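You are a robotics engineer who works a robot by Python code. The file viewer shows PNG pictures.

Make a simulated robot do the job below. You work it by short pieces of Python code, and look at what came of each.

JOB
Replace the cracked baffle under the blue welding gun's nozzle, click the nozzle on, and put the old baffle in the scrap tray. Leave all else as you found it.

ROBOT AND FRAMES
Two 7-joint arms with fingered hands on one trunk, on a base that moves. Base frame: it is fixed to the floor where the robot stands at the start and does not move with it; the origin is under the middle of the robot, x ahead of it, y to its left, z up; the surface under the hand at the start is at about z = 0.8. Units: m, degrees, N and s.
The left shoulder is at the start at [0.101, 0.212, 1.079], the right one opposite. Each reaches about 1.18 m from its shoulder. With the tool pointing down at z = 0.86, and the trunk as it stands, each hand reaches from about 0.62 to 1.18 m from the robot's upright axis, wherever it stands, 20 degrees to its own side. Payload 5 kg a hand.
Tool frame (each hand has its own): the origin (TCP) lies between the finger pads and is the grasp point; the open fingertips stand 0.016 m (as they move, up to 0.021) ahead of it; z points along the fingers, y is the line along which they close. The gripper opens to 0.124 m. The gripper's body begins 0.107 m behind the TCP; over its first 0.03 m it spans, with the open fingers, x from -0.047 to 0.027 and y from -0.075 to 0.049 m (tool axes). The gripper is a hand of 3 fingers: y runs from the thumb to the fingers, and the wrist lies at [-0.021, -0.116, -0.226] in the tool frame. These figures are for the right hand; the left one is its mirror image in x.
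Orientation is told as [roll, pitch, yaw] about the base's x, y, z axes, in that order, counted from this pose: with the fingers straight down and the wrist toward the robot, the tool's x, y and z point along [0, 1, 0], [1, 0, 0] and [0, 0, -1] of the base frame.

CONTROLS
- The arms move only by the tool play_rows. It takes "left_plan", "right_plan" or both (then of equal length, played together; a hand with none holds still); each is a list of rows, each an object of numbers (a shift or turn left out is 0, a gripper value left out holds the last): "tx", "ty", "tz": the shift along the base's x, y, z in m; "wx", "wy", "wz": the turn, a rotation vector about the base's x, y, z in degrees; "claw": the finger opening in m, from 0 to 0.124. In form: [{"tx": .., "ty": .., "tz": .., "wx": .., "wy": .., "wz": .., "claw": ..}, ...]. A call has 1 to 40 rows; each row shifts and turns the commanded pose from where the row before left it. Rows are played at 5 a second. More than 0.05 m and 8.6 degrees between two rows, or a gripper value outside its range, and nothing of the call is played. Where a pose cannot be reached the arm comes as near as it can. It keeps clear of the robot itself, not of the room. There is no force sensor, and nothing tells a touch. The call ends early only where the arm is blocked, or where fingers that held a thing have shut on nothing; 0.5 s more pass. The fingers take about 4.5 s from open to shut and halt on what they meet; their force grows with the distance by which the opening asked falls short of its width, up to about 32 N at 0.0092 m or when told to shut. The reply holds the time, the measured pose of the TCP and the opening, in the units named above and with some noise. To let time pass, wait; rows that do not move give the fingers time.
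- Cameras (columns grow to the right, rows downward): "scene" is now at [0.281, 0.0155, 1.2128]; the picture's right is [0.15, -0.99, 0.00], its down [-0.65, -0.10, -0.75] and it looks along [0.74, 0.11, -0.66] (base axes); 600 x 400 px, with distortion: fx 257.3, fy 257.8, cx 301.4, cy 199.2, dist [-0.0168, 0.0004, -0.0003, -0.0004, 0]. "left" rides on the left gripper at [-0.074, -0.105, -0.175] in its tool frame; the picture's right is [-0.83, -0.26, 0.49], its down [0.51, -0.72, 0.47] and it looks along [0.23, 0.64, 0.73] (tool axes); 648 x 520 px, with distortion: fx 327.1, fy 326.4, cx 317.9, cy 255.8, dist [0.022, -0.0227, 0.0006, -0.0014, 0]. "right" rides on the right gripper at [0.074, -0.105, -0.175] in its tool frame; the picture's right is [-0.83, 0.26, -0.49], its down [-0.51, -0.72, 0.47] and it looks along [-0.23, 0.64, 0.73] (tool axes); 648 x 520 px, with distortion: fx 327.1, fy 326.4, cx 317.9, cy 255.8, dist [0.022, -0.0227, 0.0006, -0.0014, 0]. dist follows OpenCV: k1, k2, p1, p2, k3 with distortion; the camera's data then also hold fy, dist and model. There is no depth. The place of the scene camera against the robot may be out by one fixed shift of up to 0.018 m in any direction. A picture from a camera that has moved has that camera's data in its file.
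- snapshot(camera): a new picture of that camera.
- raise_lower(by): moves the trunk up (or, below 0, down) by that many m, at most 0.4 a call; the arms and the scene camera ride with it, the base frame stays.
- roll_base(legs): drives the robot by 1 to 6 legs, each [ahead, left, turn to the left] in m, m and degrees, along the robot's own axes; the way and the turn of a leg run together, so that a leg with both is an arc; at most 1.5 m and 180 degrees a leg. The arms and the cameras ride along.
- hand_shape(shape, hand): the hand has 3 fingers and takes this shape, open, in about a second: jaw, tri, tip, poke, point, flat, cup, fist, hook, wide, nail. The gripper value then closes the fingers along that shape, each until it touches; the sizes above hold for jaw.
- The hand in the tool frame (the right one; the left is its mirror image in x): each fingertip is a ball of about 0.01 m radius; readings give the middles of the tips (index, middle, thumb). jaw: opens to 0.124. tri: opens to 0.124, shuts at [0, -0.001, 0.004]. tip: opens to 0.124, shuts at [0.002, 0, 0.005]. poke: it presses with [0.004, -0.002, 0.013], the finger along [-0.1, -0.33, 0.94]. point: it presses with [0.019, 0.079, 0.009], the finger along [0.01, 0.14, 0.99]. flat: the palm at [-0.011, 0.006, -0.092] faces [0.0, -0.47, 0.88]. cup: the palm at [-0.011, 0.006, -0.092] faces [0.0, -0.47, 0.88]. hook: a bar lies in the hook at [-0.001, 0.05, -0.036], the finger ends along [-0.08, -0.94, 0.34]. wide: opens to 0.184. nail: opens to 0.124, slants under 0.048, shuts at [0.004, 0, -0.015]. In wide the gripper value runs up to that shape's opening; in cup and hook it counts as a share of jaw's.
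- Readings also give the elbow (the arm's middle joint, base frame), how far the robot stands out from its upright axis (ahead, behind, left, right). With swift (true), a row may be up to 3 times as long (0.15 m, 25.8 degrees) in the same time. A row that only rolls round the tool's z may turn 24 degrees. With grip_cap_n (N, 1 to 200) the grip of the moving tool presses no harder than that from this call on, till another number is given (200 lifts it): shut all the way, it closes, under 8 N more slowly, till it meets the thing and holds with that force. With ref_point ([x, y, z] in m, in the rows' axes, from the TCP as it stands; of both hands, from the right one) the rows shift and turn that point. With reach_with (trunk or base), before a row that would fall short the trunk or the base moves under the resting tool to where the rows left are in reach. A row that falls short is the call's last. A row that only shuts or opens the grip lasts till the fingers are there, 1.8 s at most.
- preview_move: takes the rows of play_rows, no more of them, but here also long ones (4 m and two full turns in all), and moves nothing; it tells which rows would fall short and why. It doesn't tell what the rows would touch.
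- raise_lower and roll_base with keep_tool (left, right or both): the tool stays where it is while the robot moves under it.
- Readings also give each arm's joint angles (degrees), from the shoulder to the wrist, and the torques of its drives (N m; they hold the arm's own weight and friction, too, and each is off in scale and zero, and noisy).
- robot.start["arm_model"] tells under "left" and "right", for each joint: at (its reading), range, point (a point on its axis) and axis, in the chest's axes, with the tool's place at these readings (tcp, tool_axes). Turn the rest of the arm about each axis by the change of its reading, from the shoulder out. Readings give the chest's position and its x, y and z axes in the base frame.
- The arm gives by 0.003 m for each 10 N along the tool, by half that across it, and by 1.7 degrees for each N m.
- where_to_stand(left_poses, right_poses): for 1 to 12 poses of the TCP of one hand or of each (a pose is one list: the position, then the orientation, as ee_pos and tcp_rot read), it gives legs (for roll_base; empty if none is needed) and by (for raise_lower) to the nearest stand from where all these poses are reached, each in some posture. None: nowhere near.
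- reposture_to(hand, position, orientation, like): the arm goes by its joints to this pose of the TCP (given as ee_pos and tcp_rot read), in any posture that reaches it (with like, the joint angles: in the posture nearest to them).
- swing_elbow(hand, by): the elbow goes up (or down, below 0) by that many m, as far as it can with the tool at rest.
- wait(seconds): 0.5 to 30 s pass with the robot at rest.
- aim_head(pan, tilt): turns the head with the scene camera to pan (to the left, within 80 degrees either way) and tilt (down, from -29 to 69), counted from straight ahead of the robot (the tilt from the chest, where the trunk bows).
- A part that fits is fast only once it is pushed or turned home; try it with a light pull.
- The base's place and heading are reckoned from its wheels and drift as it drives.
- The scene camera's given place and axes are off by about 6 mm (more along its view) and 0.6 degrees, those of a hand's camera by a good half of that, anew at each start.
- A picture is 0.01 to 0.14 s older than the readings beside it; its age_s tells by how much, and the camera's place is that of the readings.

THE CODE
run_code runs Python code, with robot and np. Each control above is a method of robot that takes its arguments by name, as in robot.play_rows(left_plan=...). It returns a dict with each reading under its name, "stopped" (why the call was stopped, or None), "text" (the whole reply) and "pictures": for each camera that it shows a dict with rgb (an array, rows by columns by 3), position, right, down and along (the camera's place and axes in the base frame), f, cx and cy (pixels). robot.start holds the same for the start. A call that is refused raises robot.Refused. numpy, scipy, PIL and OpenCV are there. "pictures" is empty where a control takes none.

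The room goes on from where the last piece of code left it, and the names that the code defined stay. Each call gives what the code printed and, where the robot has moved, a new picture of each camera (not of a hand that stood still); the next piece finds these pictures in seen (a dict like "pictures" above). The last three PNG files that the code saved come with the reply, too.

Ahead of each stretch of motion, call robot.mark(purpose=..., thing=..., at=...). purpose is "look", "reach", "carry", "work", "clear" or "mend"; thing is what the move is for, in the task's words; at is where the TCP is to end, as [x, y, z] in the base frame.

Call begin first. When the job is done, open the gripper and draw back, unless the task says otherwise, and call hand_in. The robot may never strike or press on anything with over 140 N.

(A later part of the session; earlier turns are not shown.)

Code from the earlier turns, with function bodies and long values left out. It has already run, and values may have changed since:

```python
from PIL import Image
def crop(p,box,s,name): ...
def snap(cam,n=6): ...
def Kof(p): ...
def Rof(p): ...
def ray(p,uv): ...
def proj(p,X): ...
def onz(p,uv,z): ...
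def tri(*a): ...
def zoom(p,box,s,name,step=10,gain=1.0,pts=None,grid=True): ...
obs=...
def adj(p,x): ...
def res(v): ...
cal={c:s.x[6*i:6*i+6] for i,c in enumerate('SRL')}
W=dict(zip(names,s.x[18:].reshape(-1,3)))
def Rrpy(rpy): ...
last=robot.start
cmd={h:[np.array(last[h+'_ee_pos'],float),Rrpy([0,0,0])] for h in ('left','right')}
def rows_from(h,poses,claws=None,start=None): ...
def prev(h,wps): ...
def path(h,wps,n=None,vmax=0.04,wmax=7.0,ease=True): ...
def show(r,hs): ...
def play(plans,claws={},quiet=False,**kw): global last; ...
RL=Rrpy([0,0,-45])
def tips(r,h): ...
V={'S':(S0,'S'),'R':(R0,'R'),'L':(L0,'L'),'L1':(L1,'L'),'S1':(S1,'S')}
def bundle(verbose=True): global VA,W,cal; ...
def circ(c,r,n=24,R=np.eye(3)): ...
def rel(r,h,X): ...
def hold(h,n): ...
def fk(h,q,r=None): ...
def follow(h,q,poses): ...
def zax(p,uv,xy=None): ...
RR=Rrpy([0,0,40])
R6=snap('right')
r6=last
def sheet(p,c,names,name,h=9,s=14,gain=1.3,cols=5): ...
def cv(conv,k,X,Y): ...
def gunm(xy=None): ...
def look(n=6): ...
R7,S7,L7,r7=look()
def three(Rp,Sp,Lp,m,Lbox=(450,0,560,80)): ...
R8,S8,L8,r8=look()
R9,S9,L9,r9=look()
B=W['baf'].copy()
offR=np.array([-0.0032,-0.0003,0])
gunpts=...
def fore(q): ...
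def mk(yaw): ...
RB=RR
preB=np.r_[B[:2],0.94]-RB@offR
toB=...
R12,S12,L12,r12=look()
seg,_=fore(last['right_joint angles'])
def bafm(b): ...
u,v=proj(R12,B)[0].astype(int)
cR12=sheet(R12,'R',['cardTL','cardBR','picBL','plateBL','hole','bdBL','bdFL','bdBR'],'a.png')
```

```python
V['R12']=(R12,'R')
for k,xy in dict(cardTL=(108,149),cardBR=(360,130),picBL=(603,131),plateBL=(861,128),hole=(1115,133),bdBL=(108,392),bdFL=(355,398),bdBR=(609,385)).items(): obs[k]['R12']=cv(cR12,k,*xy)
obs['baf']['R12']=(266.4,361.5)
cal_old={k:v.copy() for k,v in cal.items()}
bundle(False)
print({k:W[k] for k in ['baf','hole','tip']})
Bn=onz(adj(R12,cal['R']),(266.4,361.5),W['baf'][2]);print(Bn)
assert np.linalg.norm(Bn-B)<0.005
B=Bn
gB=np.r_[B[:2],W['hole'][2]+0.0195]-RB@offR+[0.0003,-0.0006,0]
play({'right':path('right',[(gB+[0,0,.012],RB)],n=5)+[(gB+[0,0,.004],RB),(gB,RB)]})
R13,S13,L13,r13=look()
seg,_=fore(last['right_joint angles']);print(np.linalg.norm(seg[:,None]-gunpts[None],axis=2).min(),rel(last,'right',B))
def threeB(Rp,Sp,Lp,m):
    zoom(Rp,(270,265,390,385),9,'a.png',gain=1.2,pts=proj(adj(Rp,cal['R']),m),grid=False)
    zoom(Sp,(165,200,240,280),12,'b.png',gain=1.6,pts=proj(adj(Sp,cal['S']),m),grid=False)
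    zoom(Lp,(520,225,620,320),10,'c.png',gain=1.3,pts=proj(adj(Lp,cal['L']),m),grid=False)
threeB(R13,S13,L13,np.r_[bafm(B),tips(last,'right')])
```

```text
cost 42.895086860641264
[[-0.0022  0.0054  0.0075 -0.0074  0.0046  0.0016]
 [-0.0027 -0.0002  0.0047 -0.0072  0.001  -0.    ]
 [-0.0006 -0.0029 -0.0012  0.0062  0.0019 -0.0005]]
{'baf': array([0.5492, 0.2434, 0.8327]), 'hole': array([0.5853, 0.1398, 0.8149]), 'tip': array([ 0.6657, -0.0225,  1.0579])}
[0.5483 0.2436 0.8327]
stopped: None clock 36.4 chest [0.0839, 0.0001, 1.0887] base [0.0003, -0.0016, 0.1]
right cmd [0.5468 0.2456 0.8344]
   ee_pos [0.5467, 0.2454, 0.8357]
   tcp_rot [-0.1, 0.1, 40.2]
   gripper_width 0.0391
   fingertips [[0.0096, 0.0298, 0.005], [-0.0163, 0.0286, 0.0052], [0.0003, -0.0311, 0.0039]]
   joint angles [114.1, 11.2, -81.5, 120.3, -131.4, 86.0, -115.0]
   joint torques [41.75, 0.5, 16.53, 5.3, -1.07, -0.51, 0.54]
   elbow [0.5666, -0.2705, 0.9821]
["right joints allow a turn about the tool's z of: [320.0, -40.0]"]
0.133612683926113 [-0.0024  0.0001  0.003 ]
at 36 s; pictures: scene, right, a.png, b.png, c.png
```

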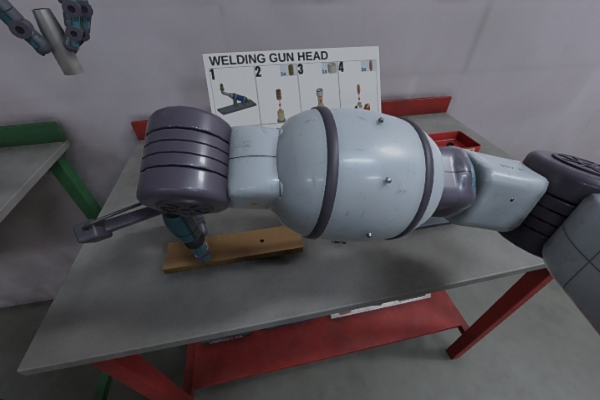

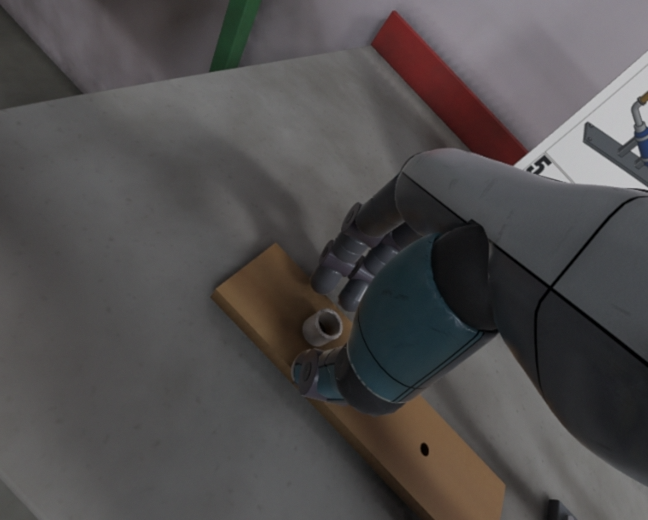

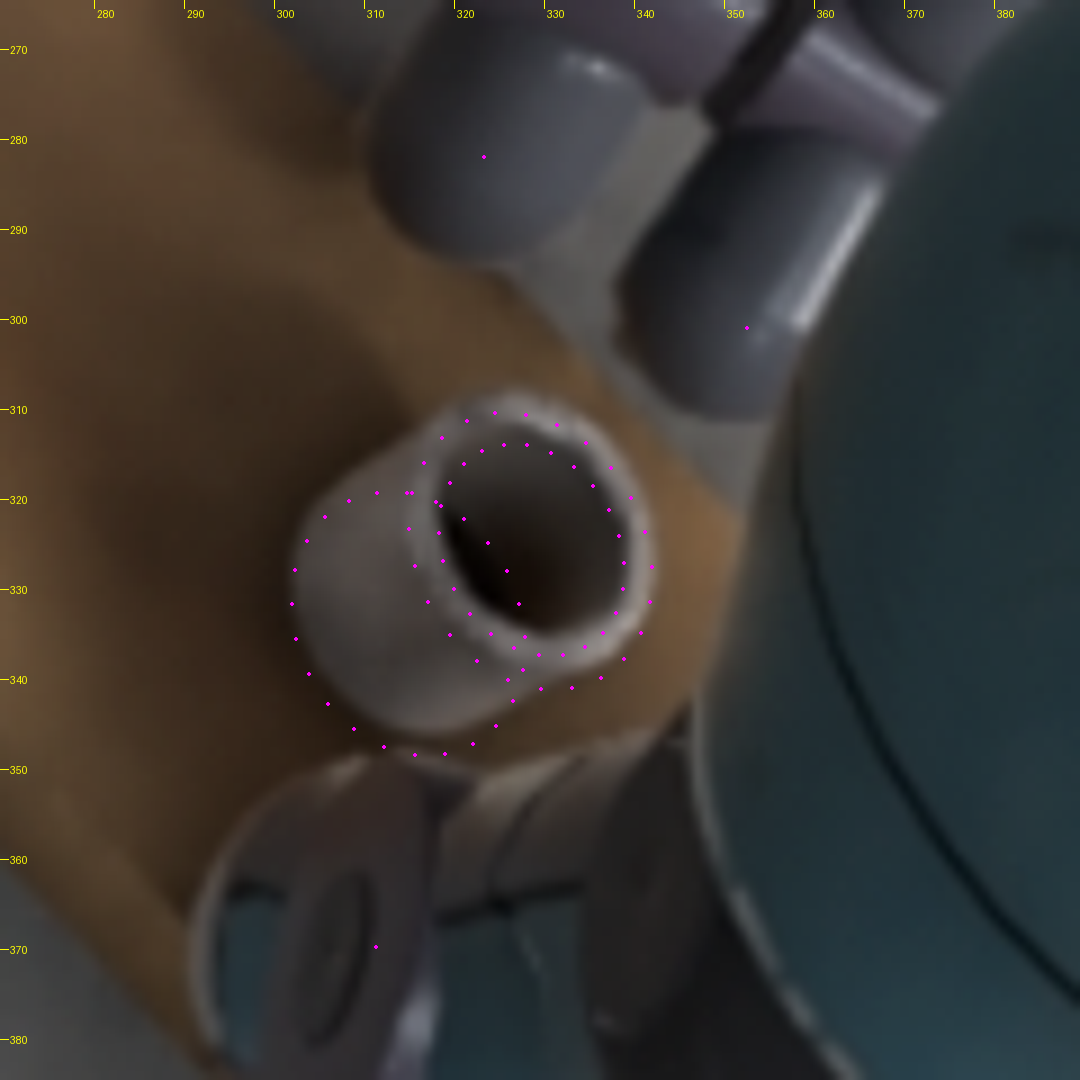

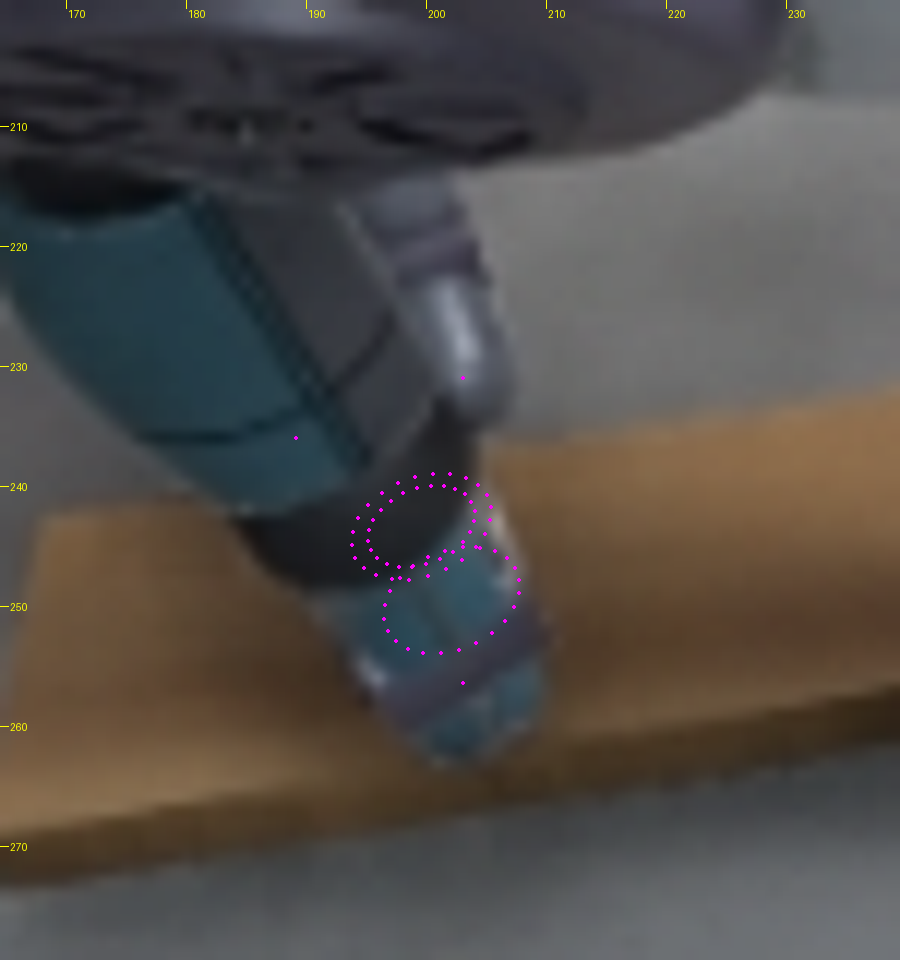

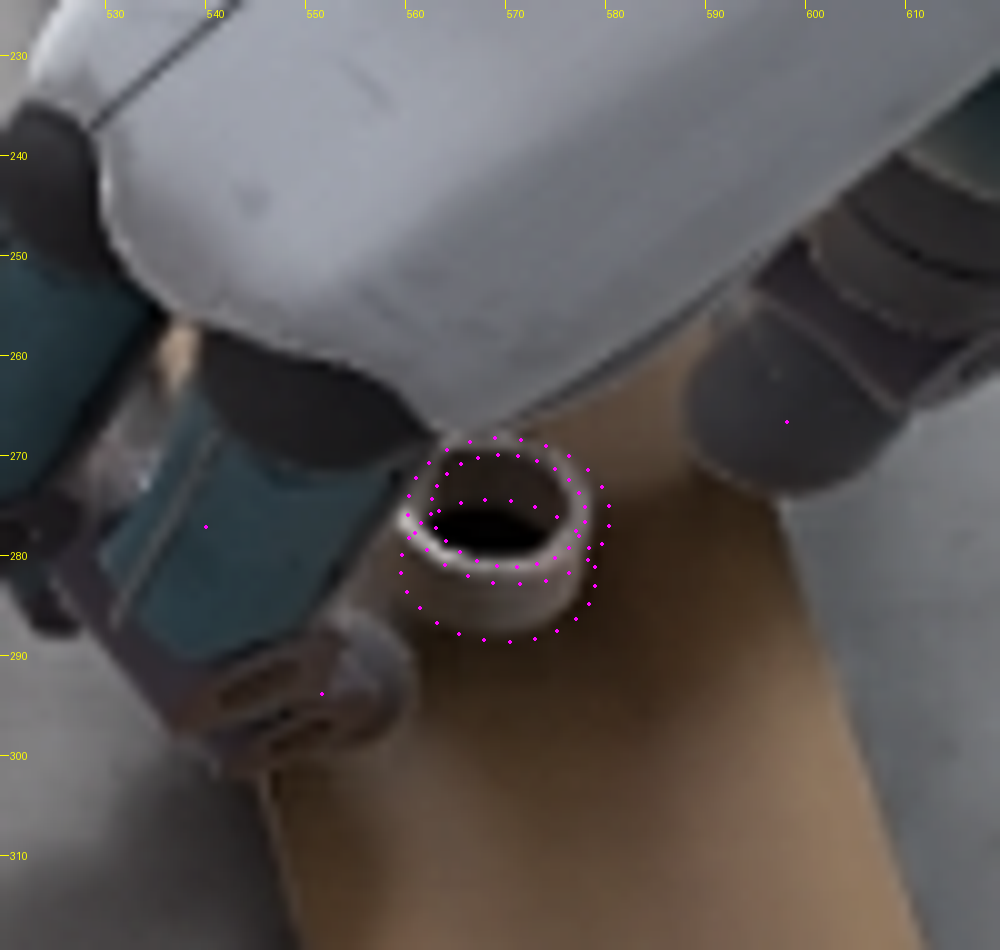

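```python
X,e=tri((adj(R13,cal['R']),(328.7,323.3)),(adj(L13,cal['L']),(569,274.7)));print(X,e,rel(last,'right',X))
X2,e=tri((adj(R13,cal['R']),(328.7,323.3)),(adj(R12,cal['R']),(266.4,361.5)),(adj(R6,cal['R']),obs['baf']['R6']));print(X2,e,rel(last,'right',X2))
for r,p in ((r6,R6),(r7,R7),(r8,R8),(r9,R9),(r12,R12),(r13,R13)):
    P,Q,_,_=fk('right',r['right_joint angles'],r);print(P,r['right_ee_pos'],rel(r,'right',p['position']),Q.T@(p['position']-P))
def toolcam(p,r,h):
    q=adj(p,cal[h[0].upper()]);Q=Rrpy(r[h+'_tcp_rot']);q=dict(q);q['position']=Q.T@(q['position']-r[h+'_ee_pos'])
    for k in ('right','down','along'): q[k]=Q.T@q[k]
    return q
TR=toolcam(R13,r13,'right')
for z in (-.002,0,.002,.004): print(onz(TR,(328.7,323.3),z),onz(TR,(329.8,323.5),z))
```

```text
[0.5492 0.244  0.8337] [0.001, 0.001] [-0.0027  0.001   0.002 ]
[0.5497 0.2443 0.8314] [0.0006, 0.0009, 0.0004] [-0.0028  0.0015  0.0043]
[ 0.6633 -0.0199  1.0963] [0.6619, -0.0194, 1.0976] [ 0.0733 -0.1055 -0.174 ] [ 0.0739 -0.1065 -0.1755]
[ 0.6635 -0.0216  1.0189] [0.6631, -0.0208, 1.0187] [ 0.0736 -0.1056 -0.1748] [ 0.074  -0.1057 -0.1747]
[ 0.6636 -0.0208  1.019 ] [0.6631, -0.0204, 1.0186] [ 0.0737 -0.1056 -0.1747] [ 0.0737 -0.1057 -0.1746]
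[ 0.6633 -0.0205  1.0565] [0.6638, -0.0202, 1.0557] [ 0.0749 -0.105  -0.1743] [ 0.0741 -0.1043 -0.1739]
[0.5457 0.2456 0.9395] [0.5468, 0.247, 0.9408] [ 0.0726 -0.1073 -0.1739] [ 0.073  -0.1057 -0.1751]
[0.5445 0.2455 0.8348] [0.5467, 0.2454, 0.8357] [ 0.0751 -0.1061 -0.1746] [ 0.0736 -0.1047 -0.1754]
[ 0.0002 -0.0016 -0.002 ] [-0.0005 -0.0013 -0.002 ]
[-0.0007 -0.0004  0.    ] [-0.0014 -0.0001  0.    ]
[-0.0016  0.0008  0.002 ] [-0.0024  0.0011  0.002 ]
[-0.0025  0.0021  0.004 ] [-0.0033  0.0023  0.004 ]
at 36 s; pictures: none, as the robot has not moved
```

```python
gB=gB+RB@np.array([0.0006,0.0012,0.0038])
play({'right':[(gB,RB),(gB,RB),(gB,RB),(gB,RB)]},{'right':[0.034,None,0.0,0.0]},grip_cap_n=9)
R14,S14,L14,r14=look()
threeB(R14,S14,L14,np.r_[bafm(X),tips(last,'right')])
```

```text
stopped: None clock 39.0 chest [0.0839, 0.0002, 1.0887] base [0.0003, -0.0016, 0.1]
right cmd [0.5473 0.2468 0.8306]
   ee_pos [0.5453, 0.2459, 0.8324]
   tcp_rot [-0.1, 0.1, 40.2]
   gripper_width 0.011
   fingertips [[0.0086, 0.011, 0.0047], [-0.0157, 0.0132, 0.0051], [0.0008, -0.0191, 0.0025]]
   joint angles [113.9, 11.2, -81.8, 120.2, -131.8, 85.8, -115.0]
   joint torques [41.98, 0.51, 16.28, 5.13, -0.98, -0.5, 0.48]
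   elbow [0.5682, -0.2668, 0.9787]
["right joints allow a turn about the tool's z of: [320.0, -40.0]"]
at 39 s; pictures: scene, right, a.png, b.png, c.png
```

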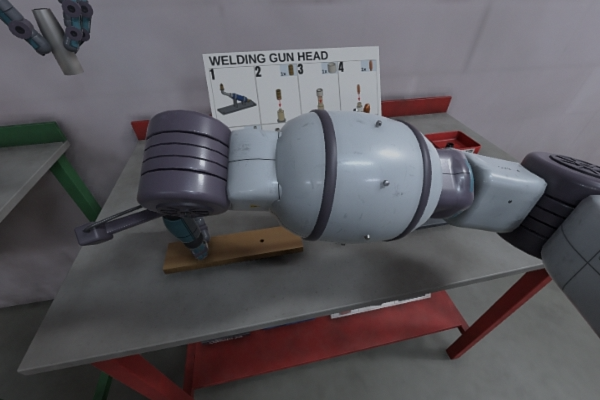

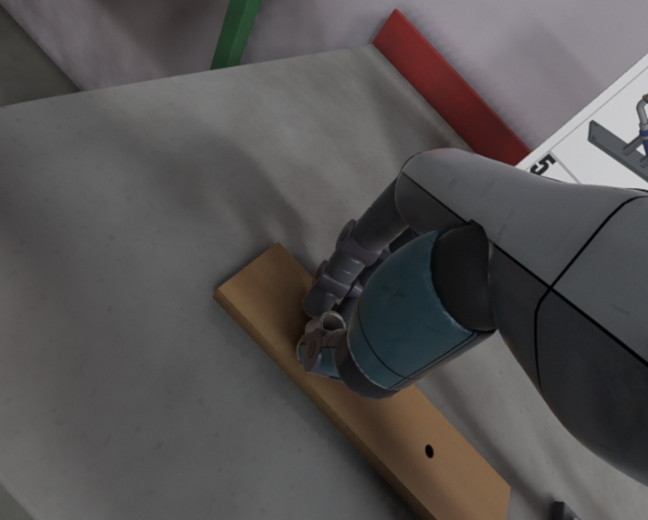

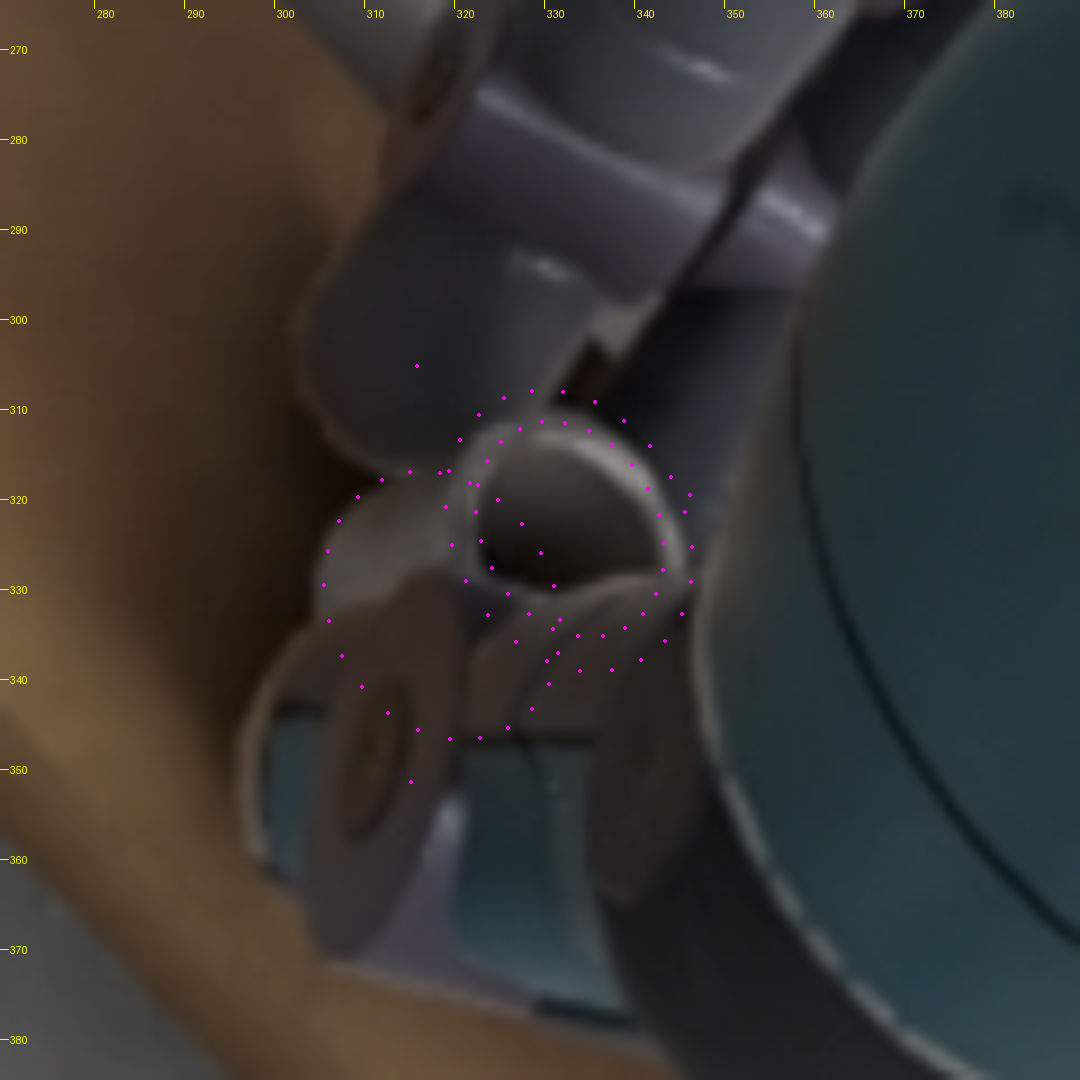

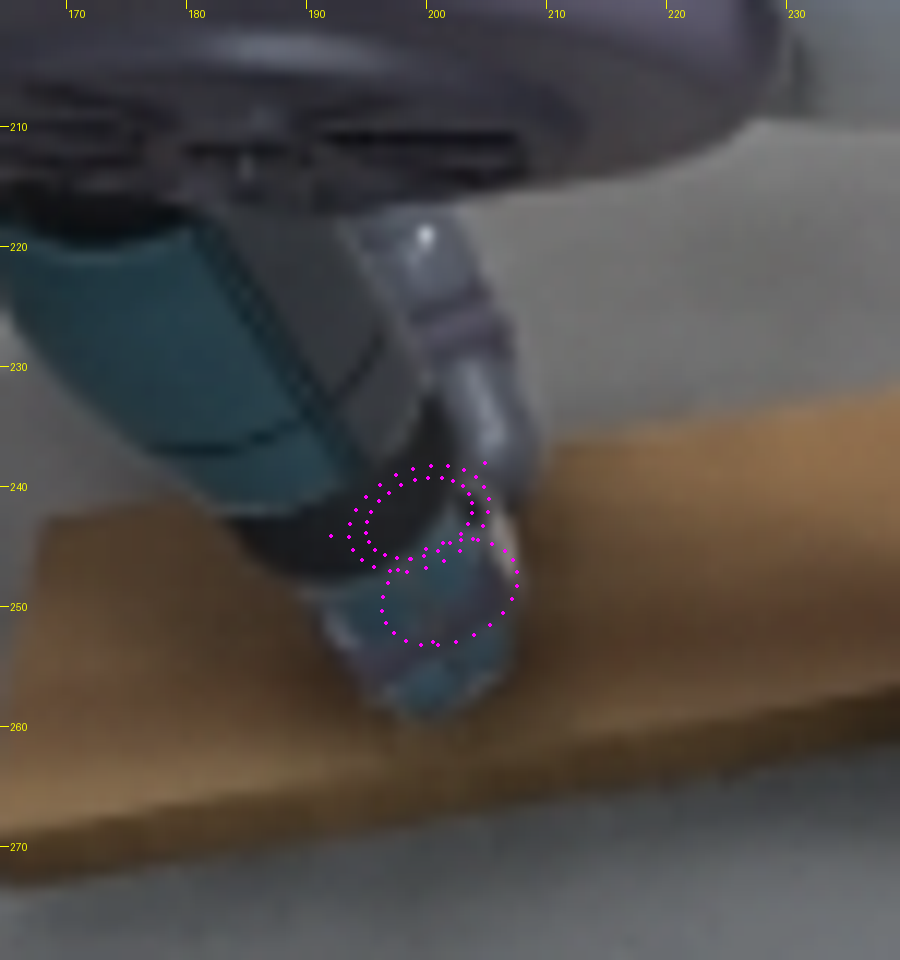

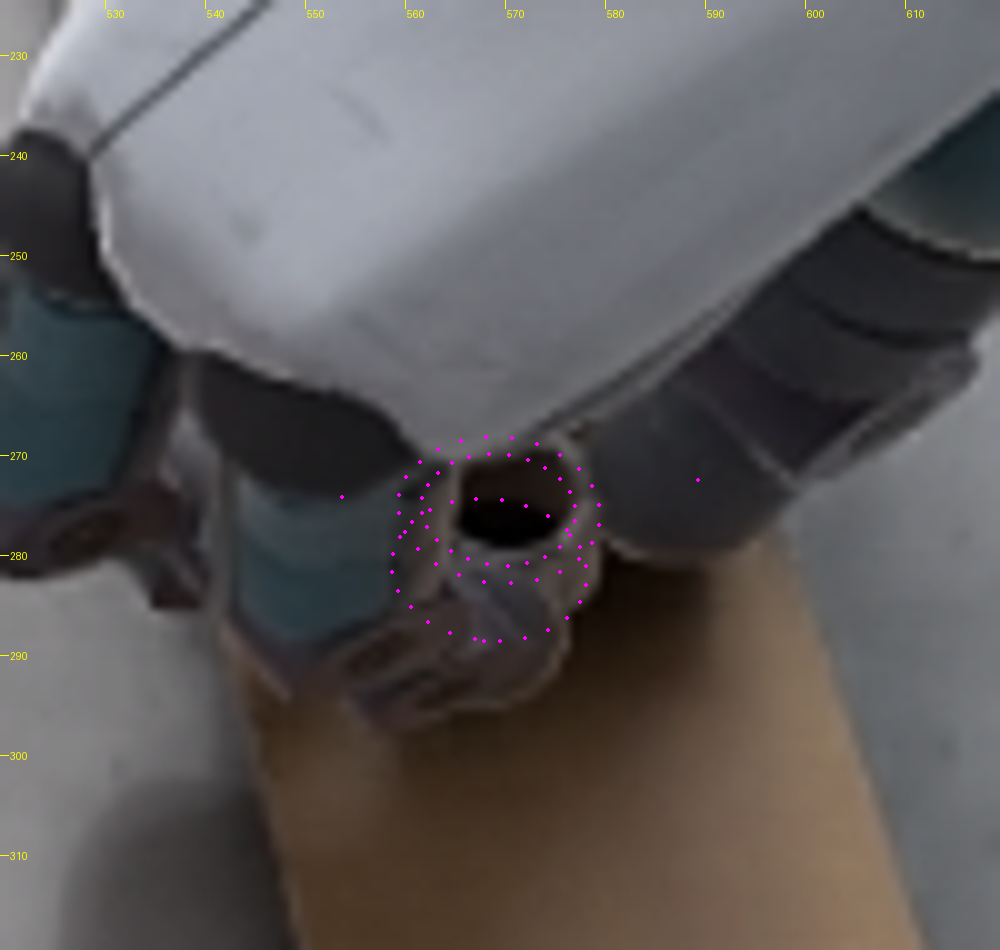

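```python
G=W['tip'][:2].copy()
offR=np.array([-0.0025,-0.0015,0])
ov=np.r_[G,1.086]-RR@offR
pr=[(gB+[0,0,d],RR) for d in (0.005,0.015,0.033)]
sv=cmd['right'];cmd['right']=list(pr[-1])
pr+=path('right',[(gB+[0.002,-0.005,0.13],RR),((0.565,0.17,1.07),RR),((0.635,0.03,1.112),RR),(ov,RR)],ease=False,vmax=0.036)
pr=pr[:-1]+[(ov+[-.001,.003,.006],RR),(ov,RR)]
cmd['right']=sv
pl=hold('left',len(pr)-7)+path('left',[((0.67,0.28,1.125),RL)],n=7)
print(len(pr));print(np.array([np.r_[a[0],b[0]] for a,b in zip(pr,pl)]))
pv=robot.preview_move(left_plan=rows_from('left',pl),right_plan=rows_from('right',pr))['text'];print(pv)
assert pv.startswith('every row')
robot.mark(purpose='carry',thing='new baffle',at=[float(ov[0]),float(ov[1]),1.02])
play({'left':pl,'right':pr})
R15,S15,L15,r15=look()
def three(Rp,Sp,Lp,m,grid=False):
    zoom(Rp,(250,285,360,390),10,'a.png',gain=1.3,pts=proj(adj(Rp,cal['R']),m),grid=grid)
    zoom(Sp,(335,65,400,165),11,'b.png',gain=1.3,pts=proj(adj(Sp,cal['S']),m),grid=grid)
    u,v=proj(Lp,np.r_[G,1.035])[0].astype(int)
    zoom(Lp,(u-45,max(v-55,0),u+45,v+55),10,'c.png',gain=1.2,pts=proj(adj(Lp,cal['L']),m),grid=grid)
def inhand(r,h,t): return np.array(r[h+'_ee_pos'])+Rrpy(r[h+'_tcp_rot'])@np.array(t)
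three(R15,S15,L15,np.r_[gunm(),bafm(inhand(last,'right',offR+[0,0,-.001]))])
```

```text
18
[[ 0.5473  0.2468  0.8356  0.67    0.45    1.125 ]
 [ 0.5473  0.2468  0.8456  0.67    0.45    1.125 ]
 [ 0.5473  0.2468  0.8636  0.67    0.45    1.125 ]
 [ 0.5476  0.2462  0.8977  0.67    0.45    1.125 ]
 [ 0.5483  0.2444  0.9302  0.67    0.45    1.125 ]
 [ 0.5494  0.2418  0.9609  0.67    0.45    1.125 ]
 [ 0.5513  0.2331  0.9919  0.67    0.45    1.125 ]
 [ 0.5546  0.2158  1.0231  0.67    0.45    1.125 ]
 [ 0.5592  0.1938  1.0502  0.67    0.45    1.125 ]
 [ 0.5647  0.1711  1.0693  0.67    0.45    1.125 ]
 [ 0.5732  0.1472  1.0821  0.67    0.45    1.125 ]
 [ 0.5861  0.1193  1.0937  0.67    0.4386  1.125 ]
 [ 0.6018  0.0893  1.1031  0.67    0.414   1.125 ]
 [ 0.6185  0.0592  1.1095  0.67    0.3813  1.125 ]
 [ 0.6344  0.0311  1.112   0.67    0.3487  1.125 ]
 [ 0.6495  0.0053  1.1041  0.67    0.316   1.125 ]
 [ 0.6642 -0.0166  1.092   0.67    0.2914  1.125 ]
 [ 0.6652 -0.0196  1.086   0.67    0.28    1.125 ]]
every row is in reach
left fingertips at the last pose, as now bent (base frame): [[0.674, 0.262, 1.122], [0.693, 0.278, 1.122], [0.655, 0.293, 1.124]]
right fingertips at the last pose, as now bent (base frame): [[0.668, -0.007, 1.082], [0.685, -0.024, 1.082], [0.649, -0.032, 1.084]]
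stopped: None clock 43.7 chest [0.0843, -0.0005, 1.0911] base [0.0003, -0.0016, 0.1]
left cmd [0.67  0.28  1.125]
   ee_pos [0.6705, 0.2815, 1.1254]
   tcp_rot [-0.1, 0.1, -45.1]
   gripper_width 0.0193
   fingertips [[-0.0104, 0.0149, 0.0042], [0.0146, 0.0188, 0.0041], [-0.0008, -0.0201, 0.0023]]
   joint angles [116.1, 59.0, -39.8, 108.5, 96.1, -94.0, 4.1]
   joint torques [33.3, 5.7, 15.31, -0.48, 0.12, 1.18, 0.16]
   elbow [0.3668, 0.6106, 1.0569]
right cmd [ 0.6652 -0.0196  1.086 ]
   ee_pos [0.6664, -0.0211, 1.088]
   tcp_rot [-0.1, 0.1, 40.2]
   gripper_width 0.0111
   fingertips [[0.0094, 0.0108, 0.0039], [-0.0157, 0.0132, 0.0051], [0.0007, -0.0185, 0.0033]]
   joint angles [125.2, 37.9, -57.0, 115.5, -99.1, 89.7, -145.3]
   joint torques [43.03, 3.07, 14.99, -0.58, -0.6, -0.91, 0.52]
   elbow [0.4967, -0.4821, 1.0907]
["left joints allow a turn about the tool's z of: [120.0, -110.0]", "right joints allow a turn about the tool's z of: [330.0, -20.0]"]
at 44 s; pictures: scene, right, left, a.png, b.png, c.png
```

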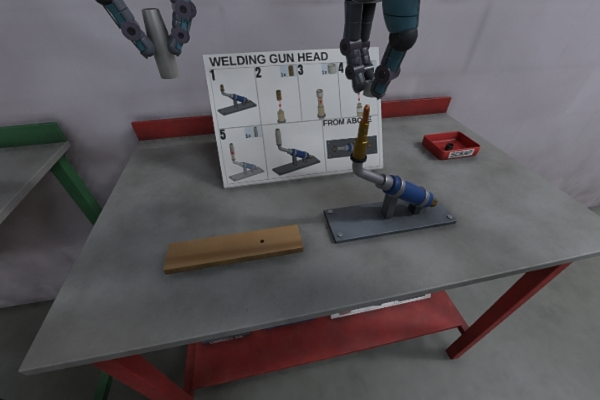

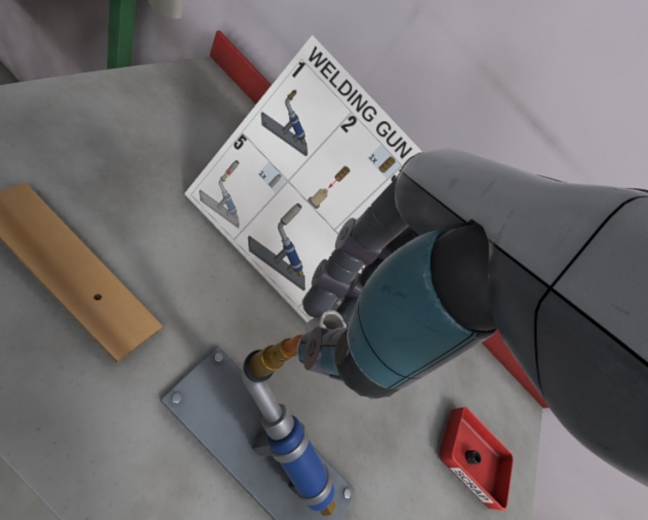

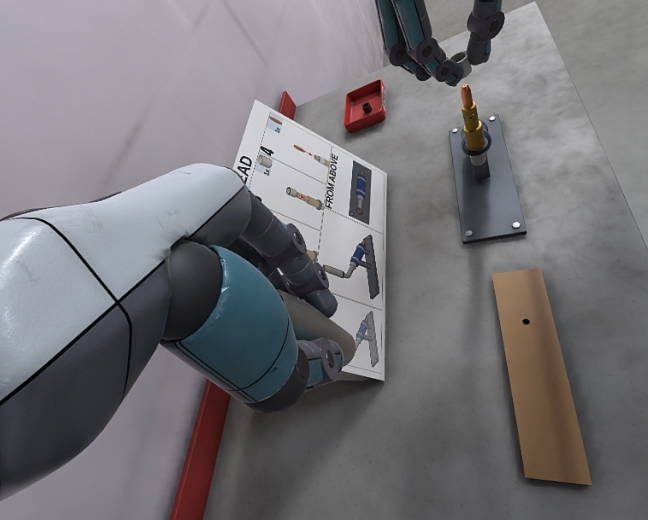

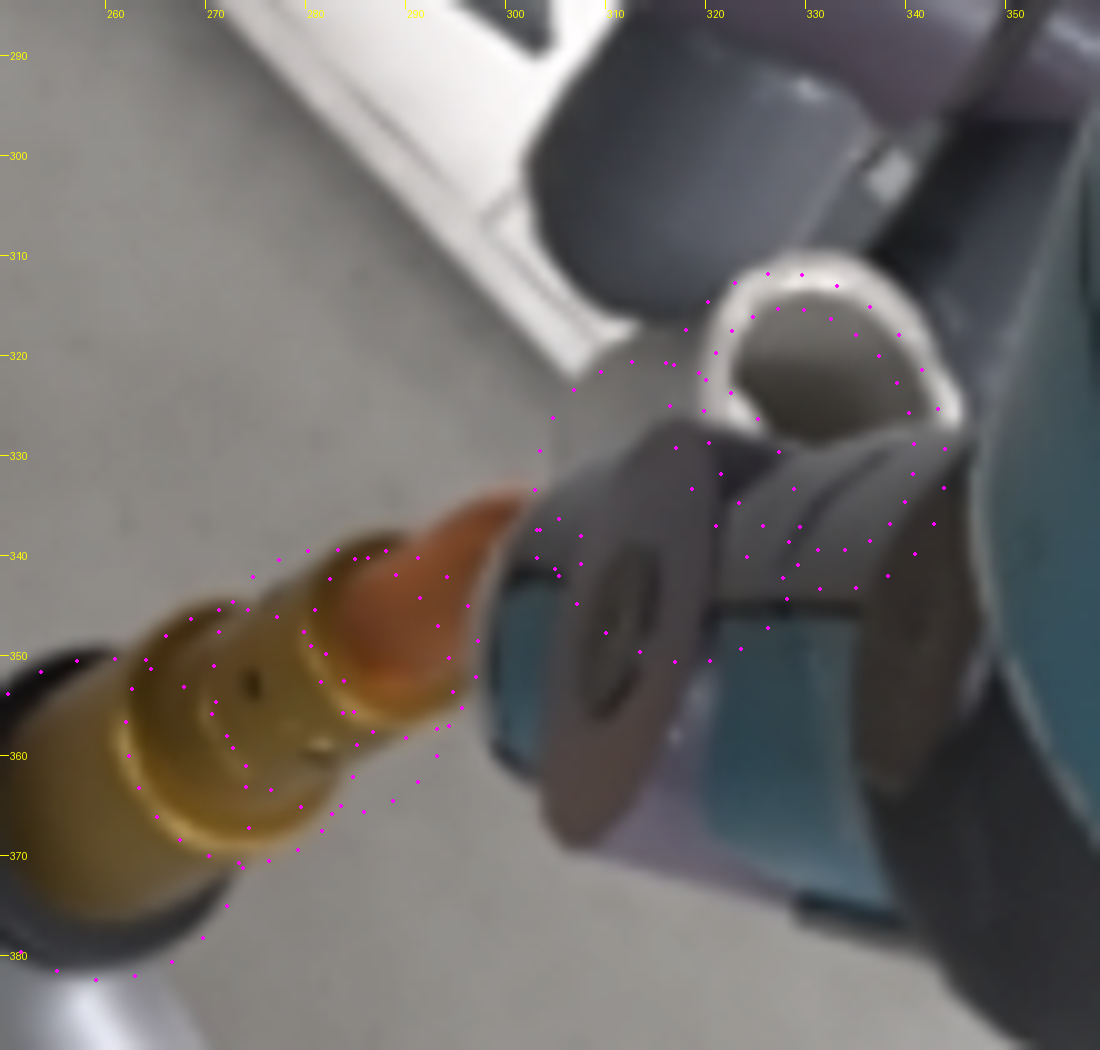

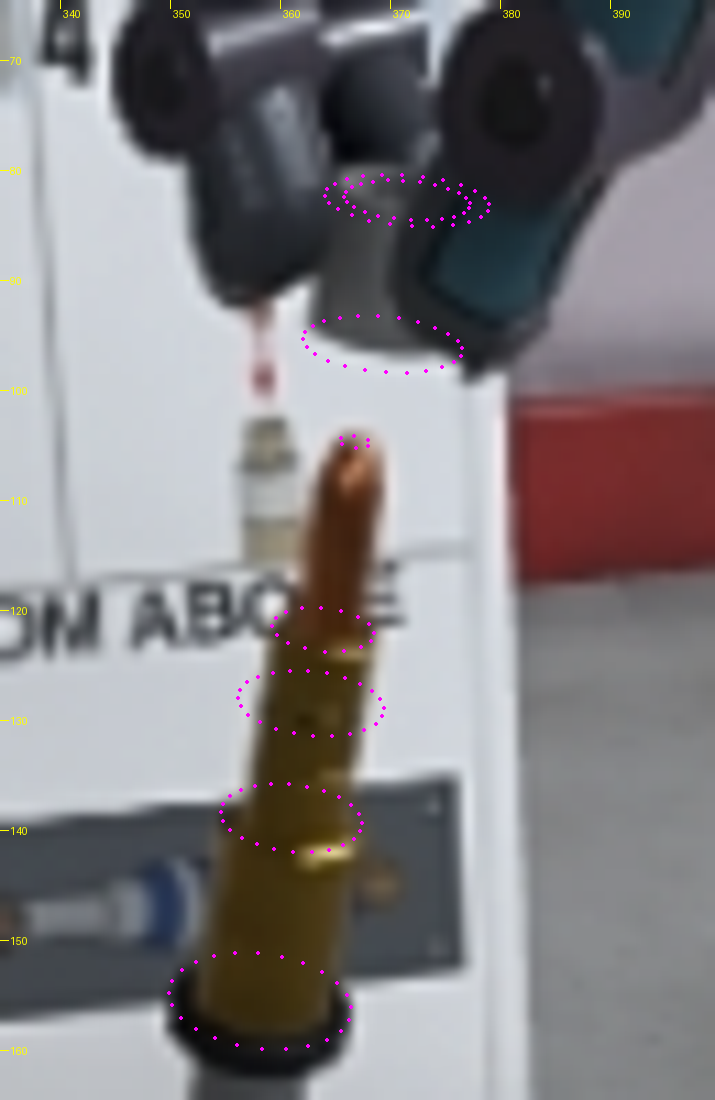

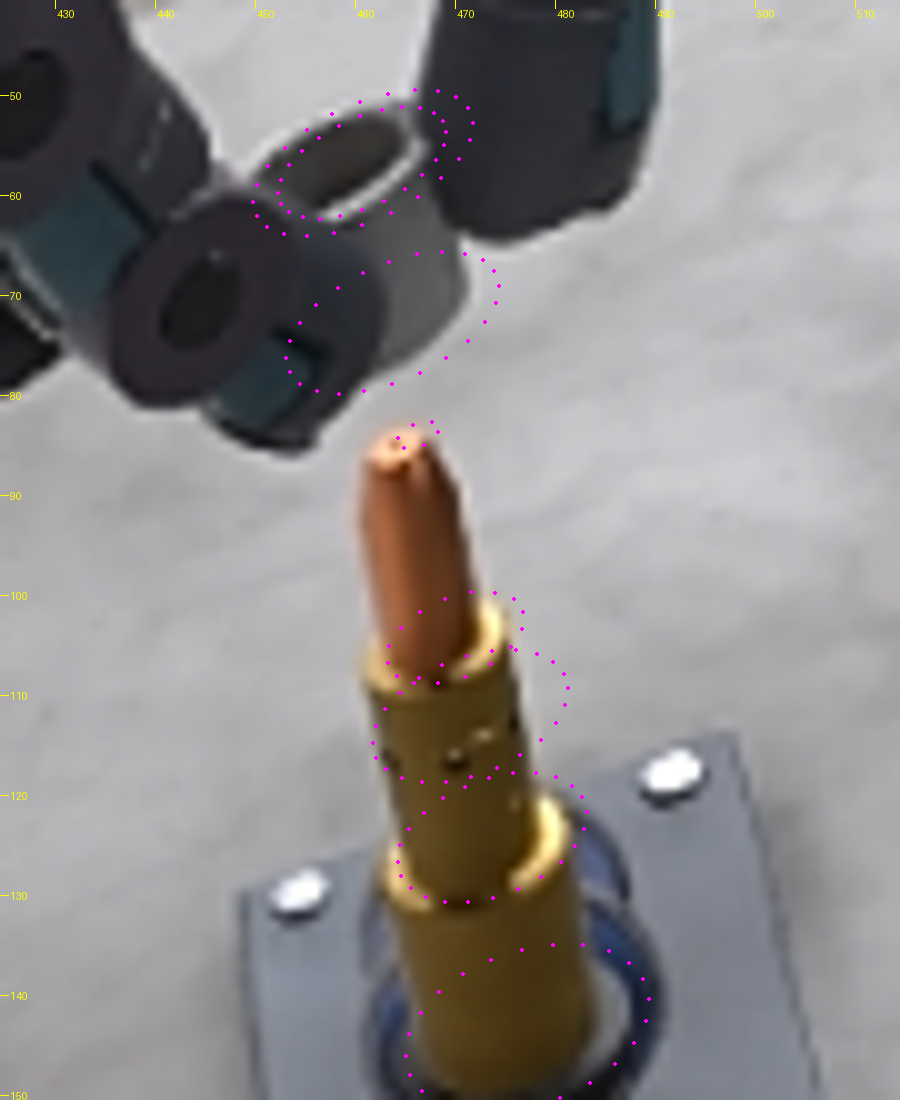

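```python
def anchor(p,c,X,uv):
    q=adj(p,cal[c]);o,d=ray(q,uv);M=np.eye(3)-np.outer(d,d);q=dict(q);q['position']=o+M@(np.array(X)-o);return q
Rq=anchor(R15,'R',np.r_[G,1.032],(288.6,347.6));Lq=anchor(L15,'L',W['tip'],(464.2,84.8));Sq=anchor(S15,'S',W['tip'],(366.6,105.1))
bt=inhand(last,'right',offR+[0,0,-.001])
us=proj(adj(S15,cal['S']),bt)[0]+[.5,-1.6]
Xb,e=tri((Rq,(333,325.4)),(Lq,(458.4,56.6)),(Sq,us));print(Xb,e,Xb[:2]-G,Xb-last['right_ee_pos'])
zoom(R15,(280,295,360,365),13,'a.png',gain=1.3,pts=proj(Rq,bafm(Xb)),grid=False)
zoom(L15,(435,35,495,115),12,'b.png',gain=1.3,pts=proj(Lq,bafm(Xb)),grid=False)
zoom(S15,(345,65,395,125),15,'c.png',gain=1.5,pts=proj(Sq,bafm(Xb)),grid=False)
```

```text
[ 0.6673 -0.0244  1.0905] [0.0006, 0.0011, 0.0006] [ 0.0016 -0.0019] [ 0.0009 -0.0033  0.0025]
at 44 s; pictures: a.png, b.png, c.png
```

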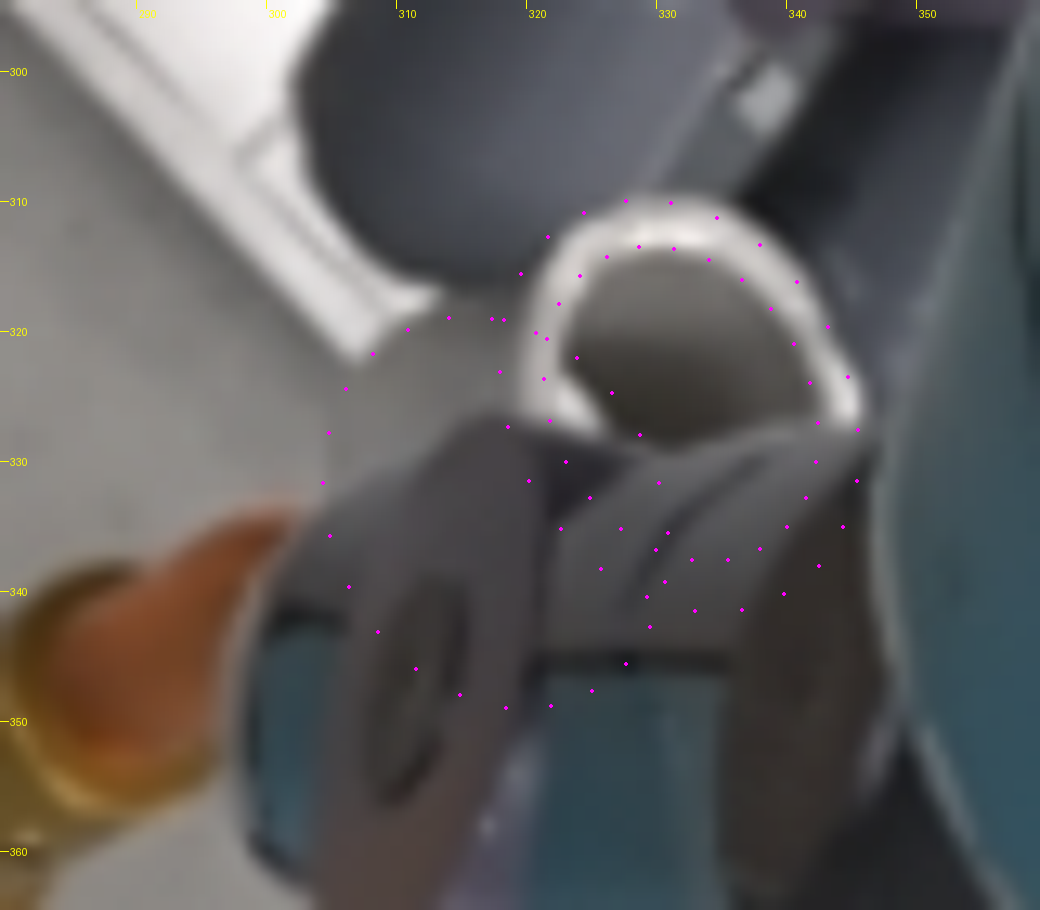

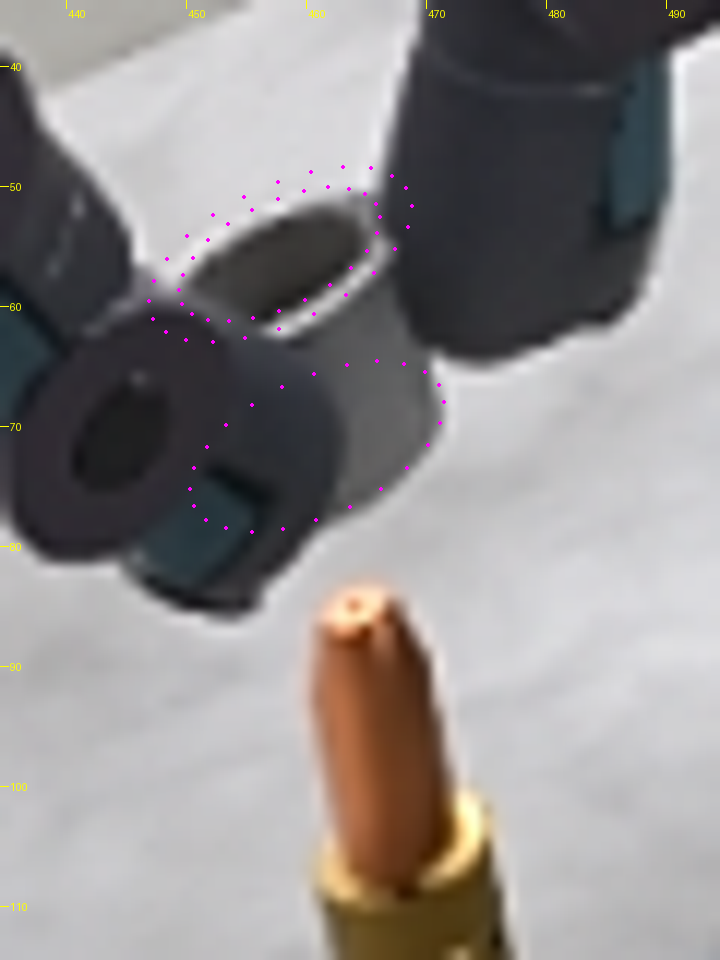

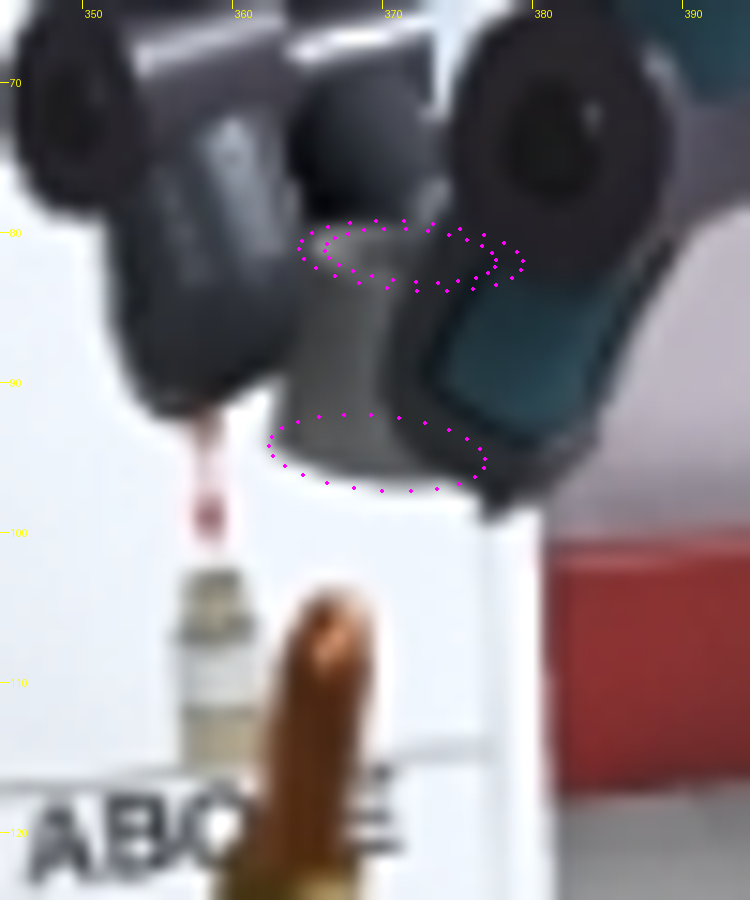

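```python
p1=np.array([0.6644,-0.0178,1.052])
play({'right':path('right',[(p1+[0,0,.024],RR),(p1,RR)],n=6)})
R16,S16,L16,r16=look()
def close3(Rp,Sp,Lp,m=None,cams=None):
    f=lambda i:None if m is None else proj(cams[i],m)
    zoom(Rp,(275,295,365,370),12,'a.png',step=5,gain=1.3,pts=f(0),grid=m is None)
    zoom(Lp,(435,65,495,140),13,'b.png',step=5,gain=1.3,pts=f(1),grid=m is None)
    zoom(Sp,(340,90,390,155),15,'c.png',step=5,gain=1.5,pts=f(2),grid=m is None)
close3(R16,S16,L16)
```

```text
stopped: None clock 45.2 chest [0.0844, -0.0005, 1.0911] base [0.0003, -0.0016, 0.1]
right cmd [ 0.6644 -0.0178  1.052 ]
   ee_pos [0.6638, -0.0183, 1.0523]
   tcp_rot [-0.1, 0.1, 40.2]
   gripper_width 0.0117
   fingertips [[0.0093, 0.0107, 0.0048], [-0.0157, 0.0132, 0.0051], [0.0007, -0.0185, 0.0033]]
   joint angles [122.5, 38.7, -58.2, 117.7, -101.6, 87.9, -144.6]
   joint torques [42.55, 4.42, 15.85, 0.27, -0.65, -1.03, 0.47]
   elbow [0.4934, -0.486, 1.0698]
["right joints allow a turn about the tool's z of: [330.0, -20.0]"]
at 45 s; pictures: scene, right, a.png, b.png, c.png
```

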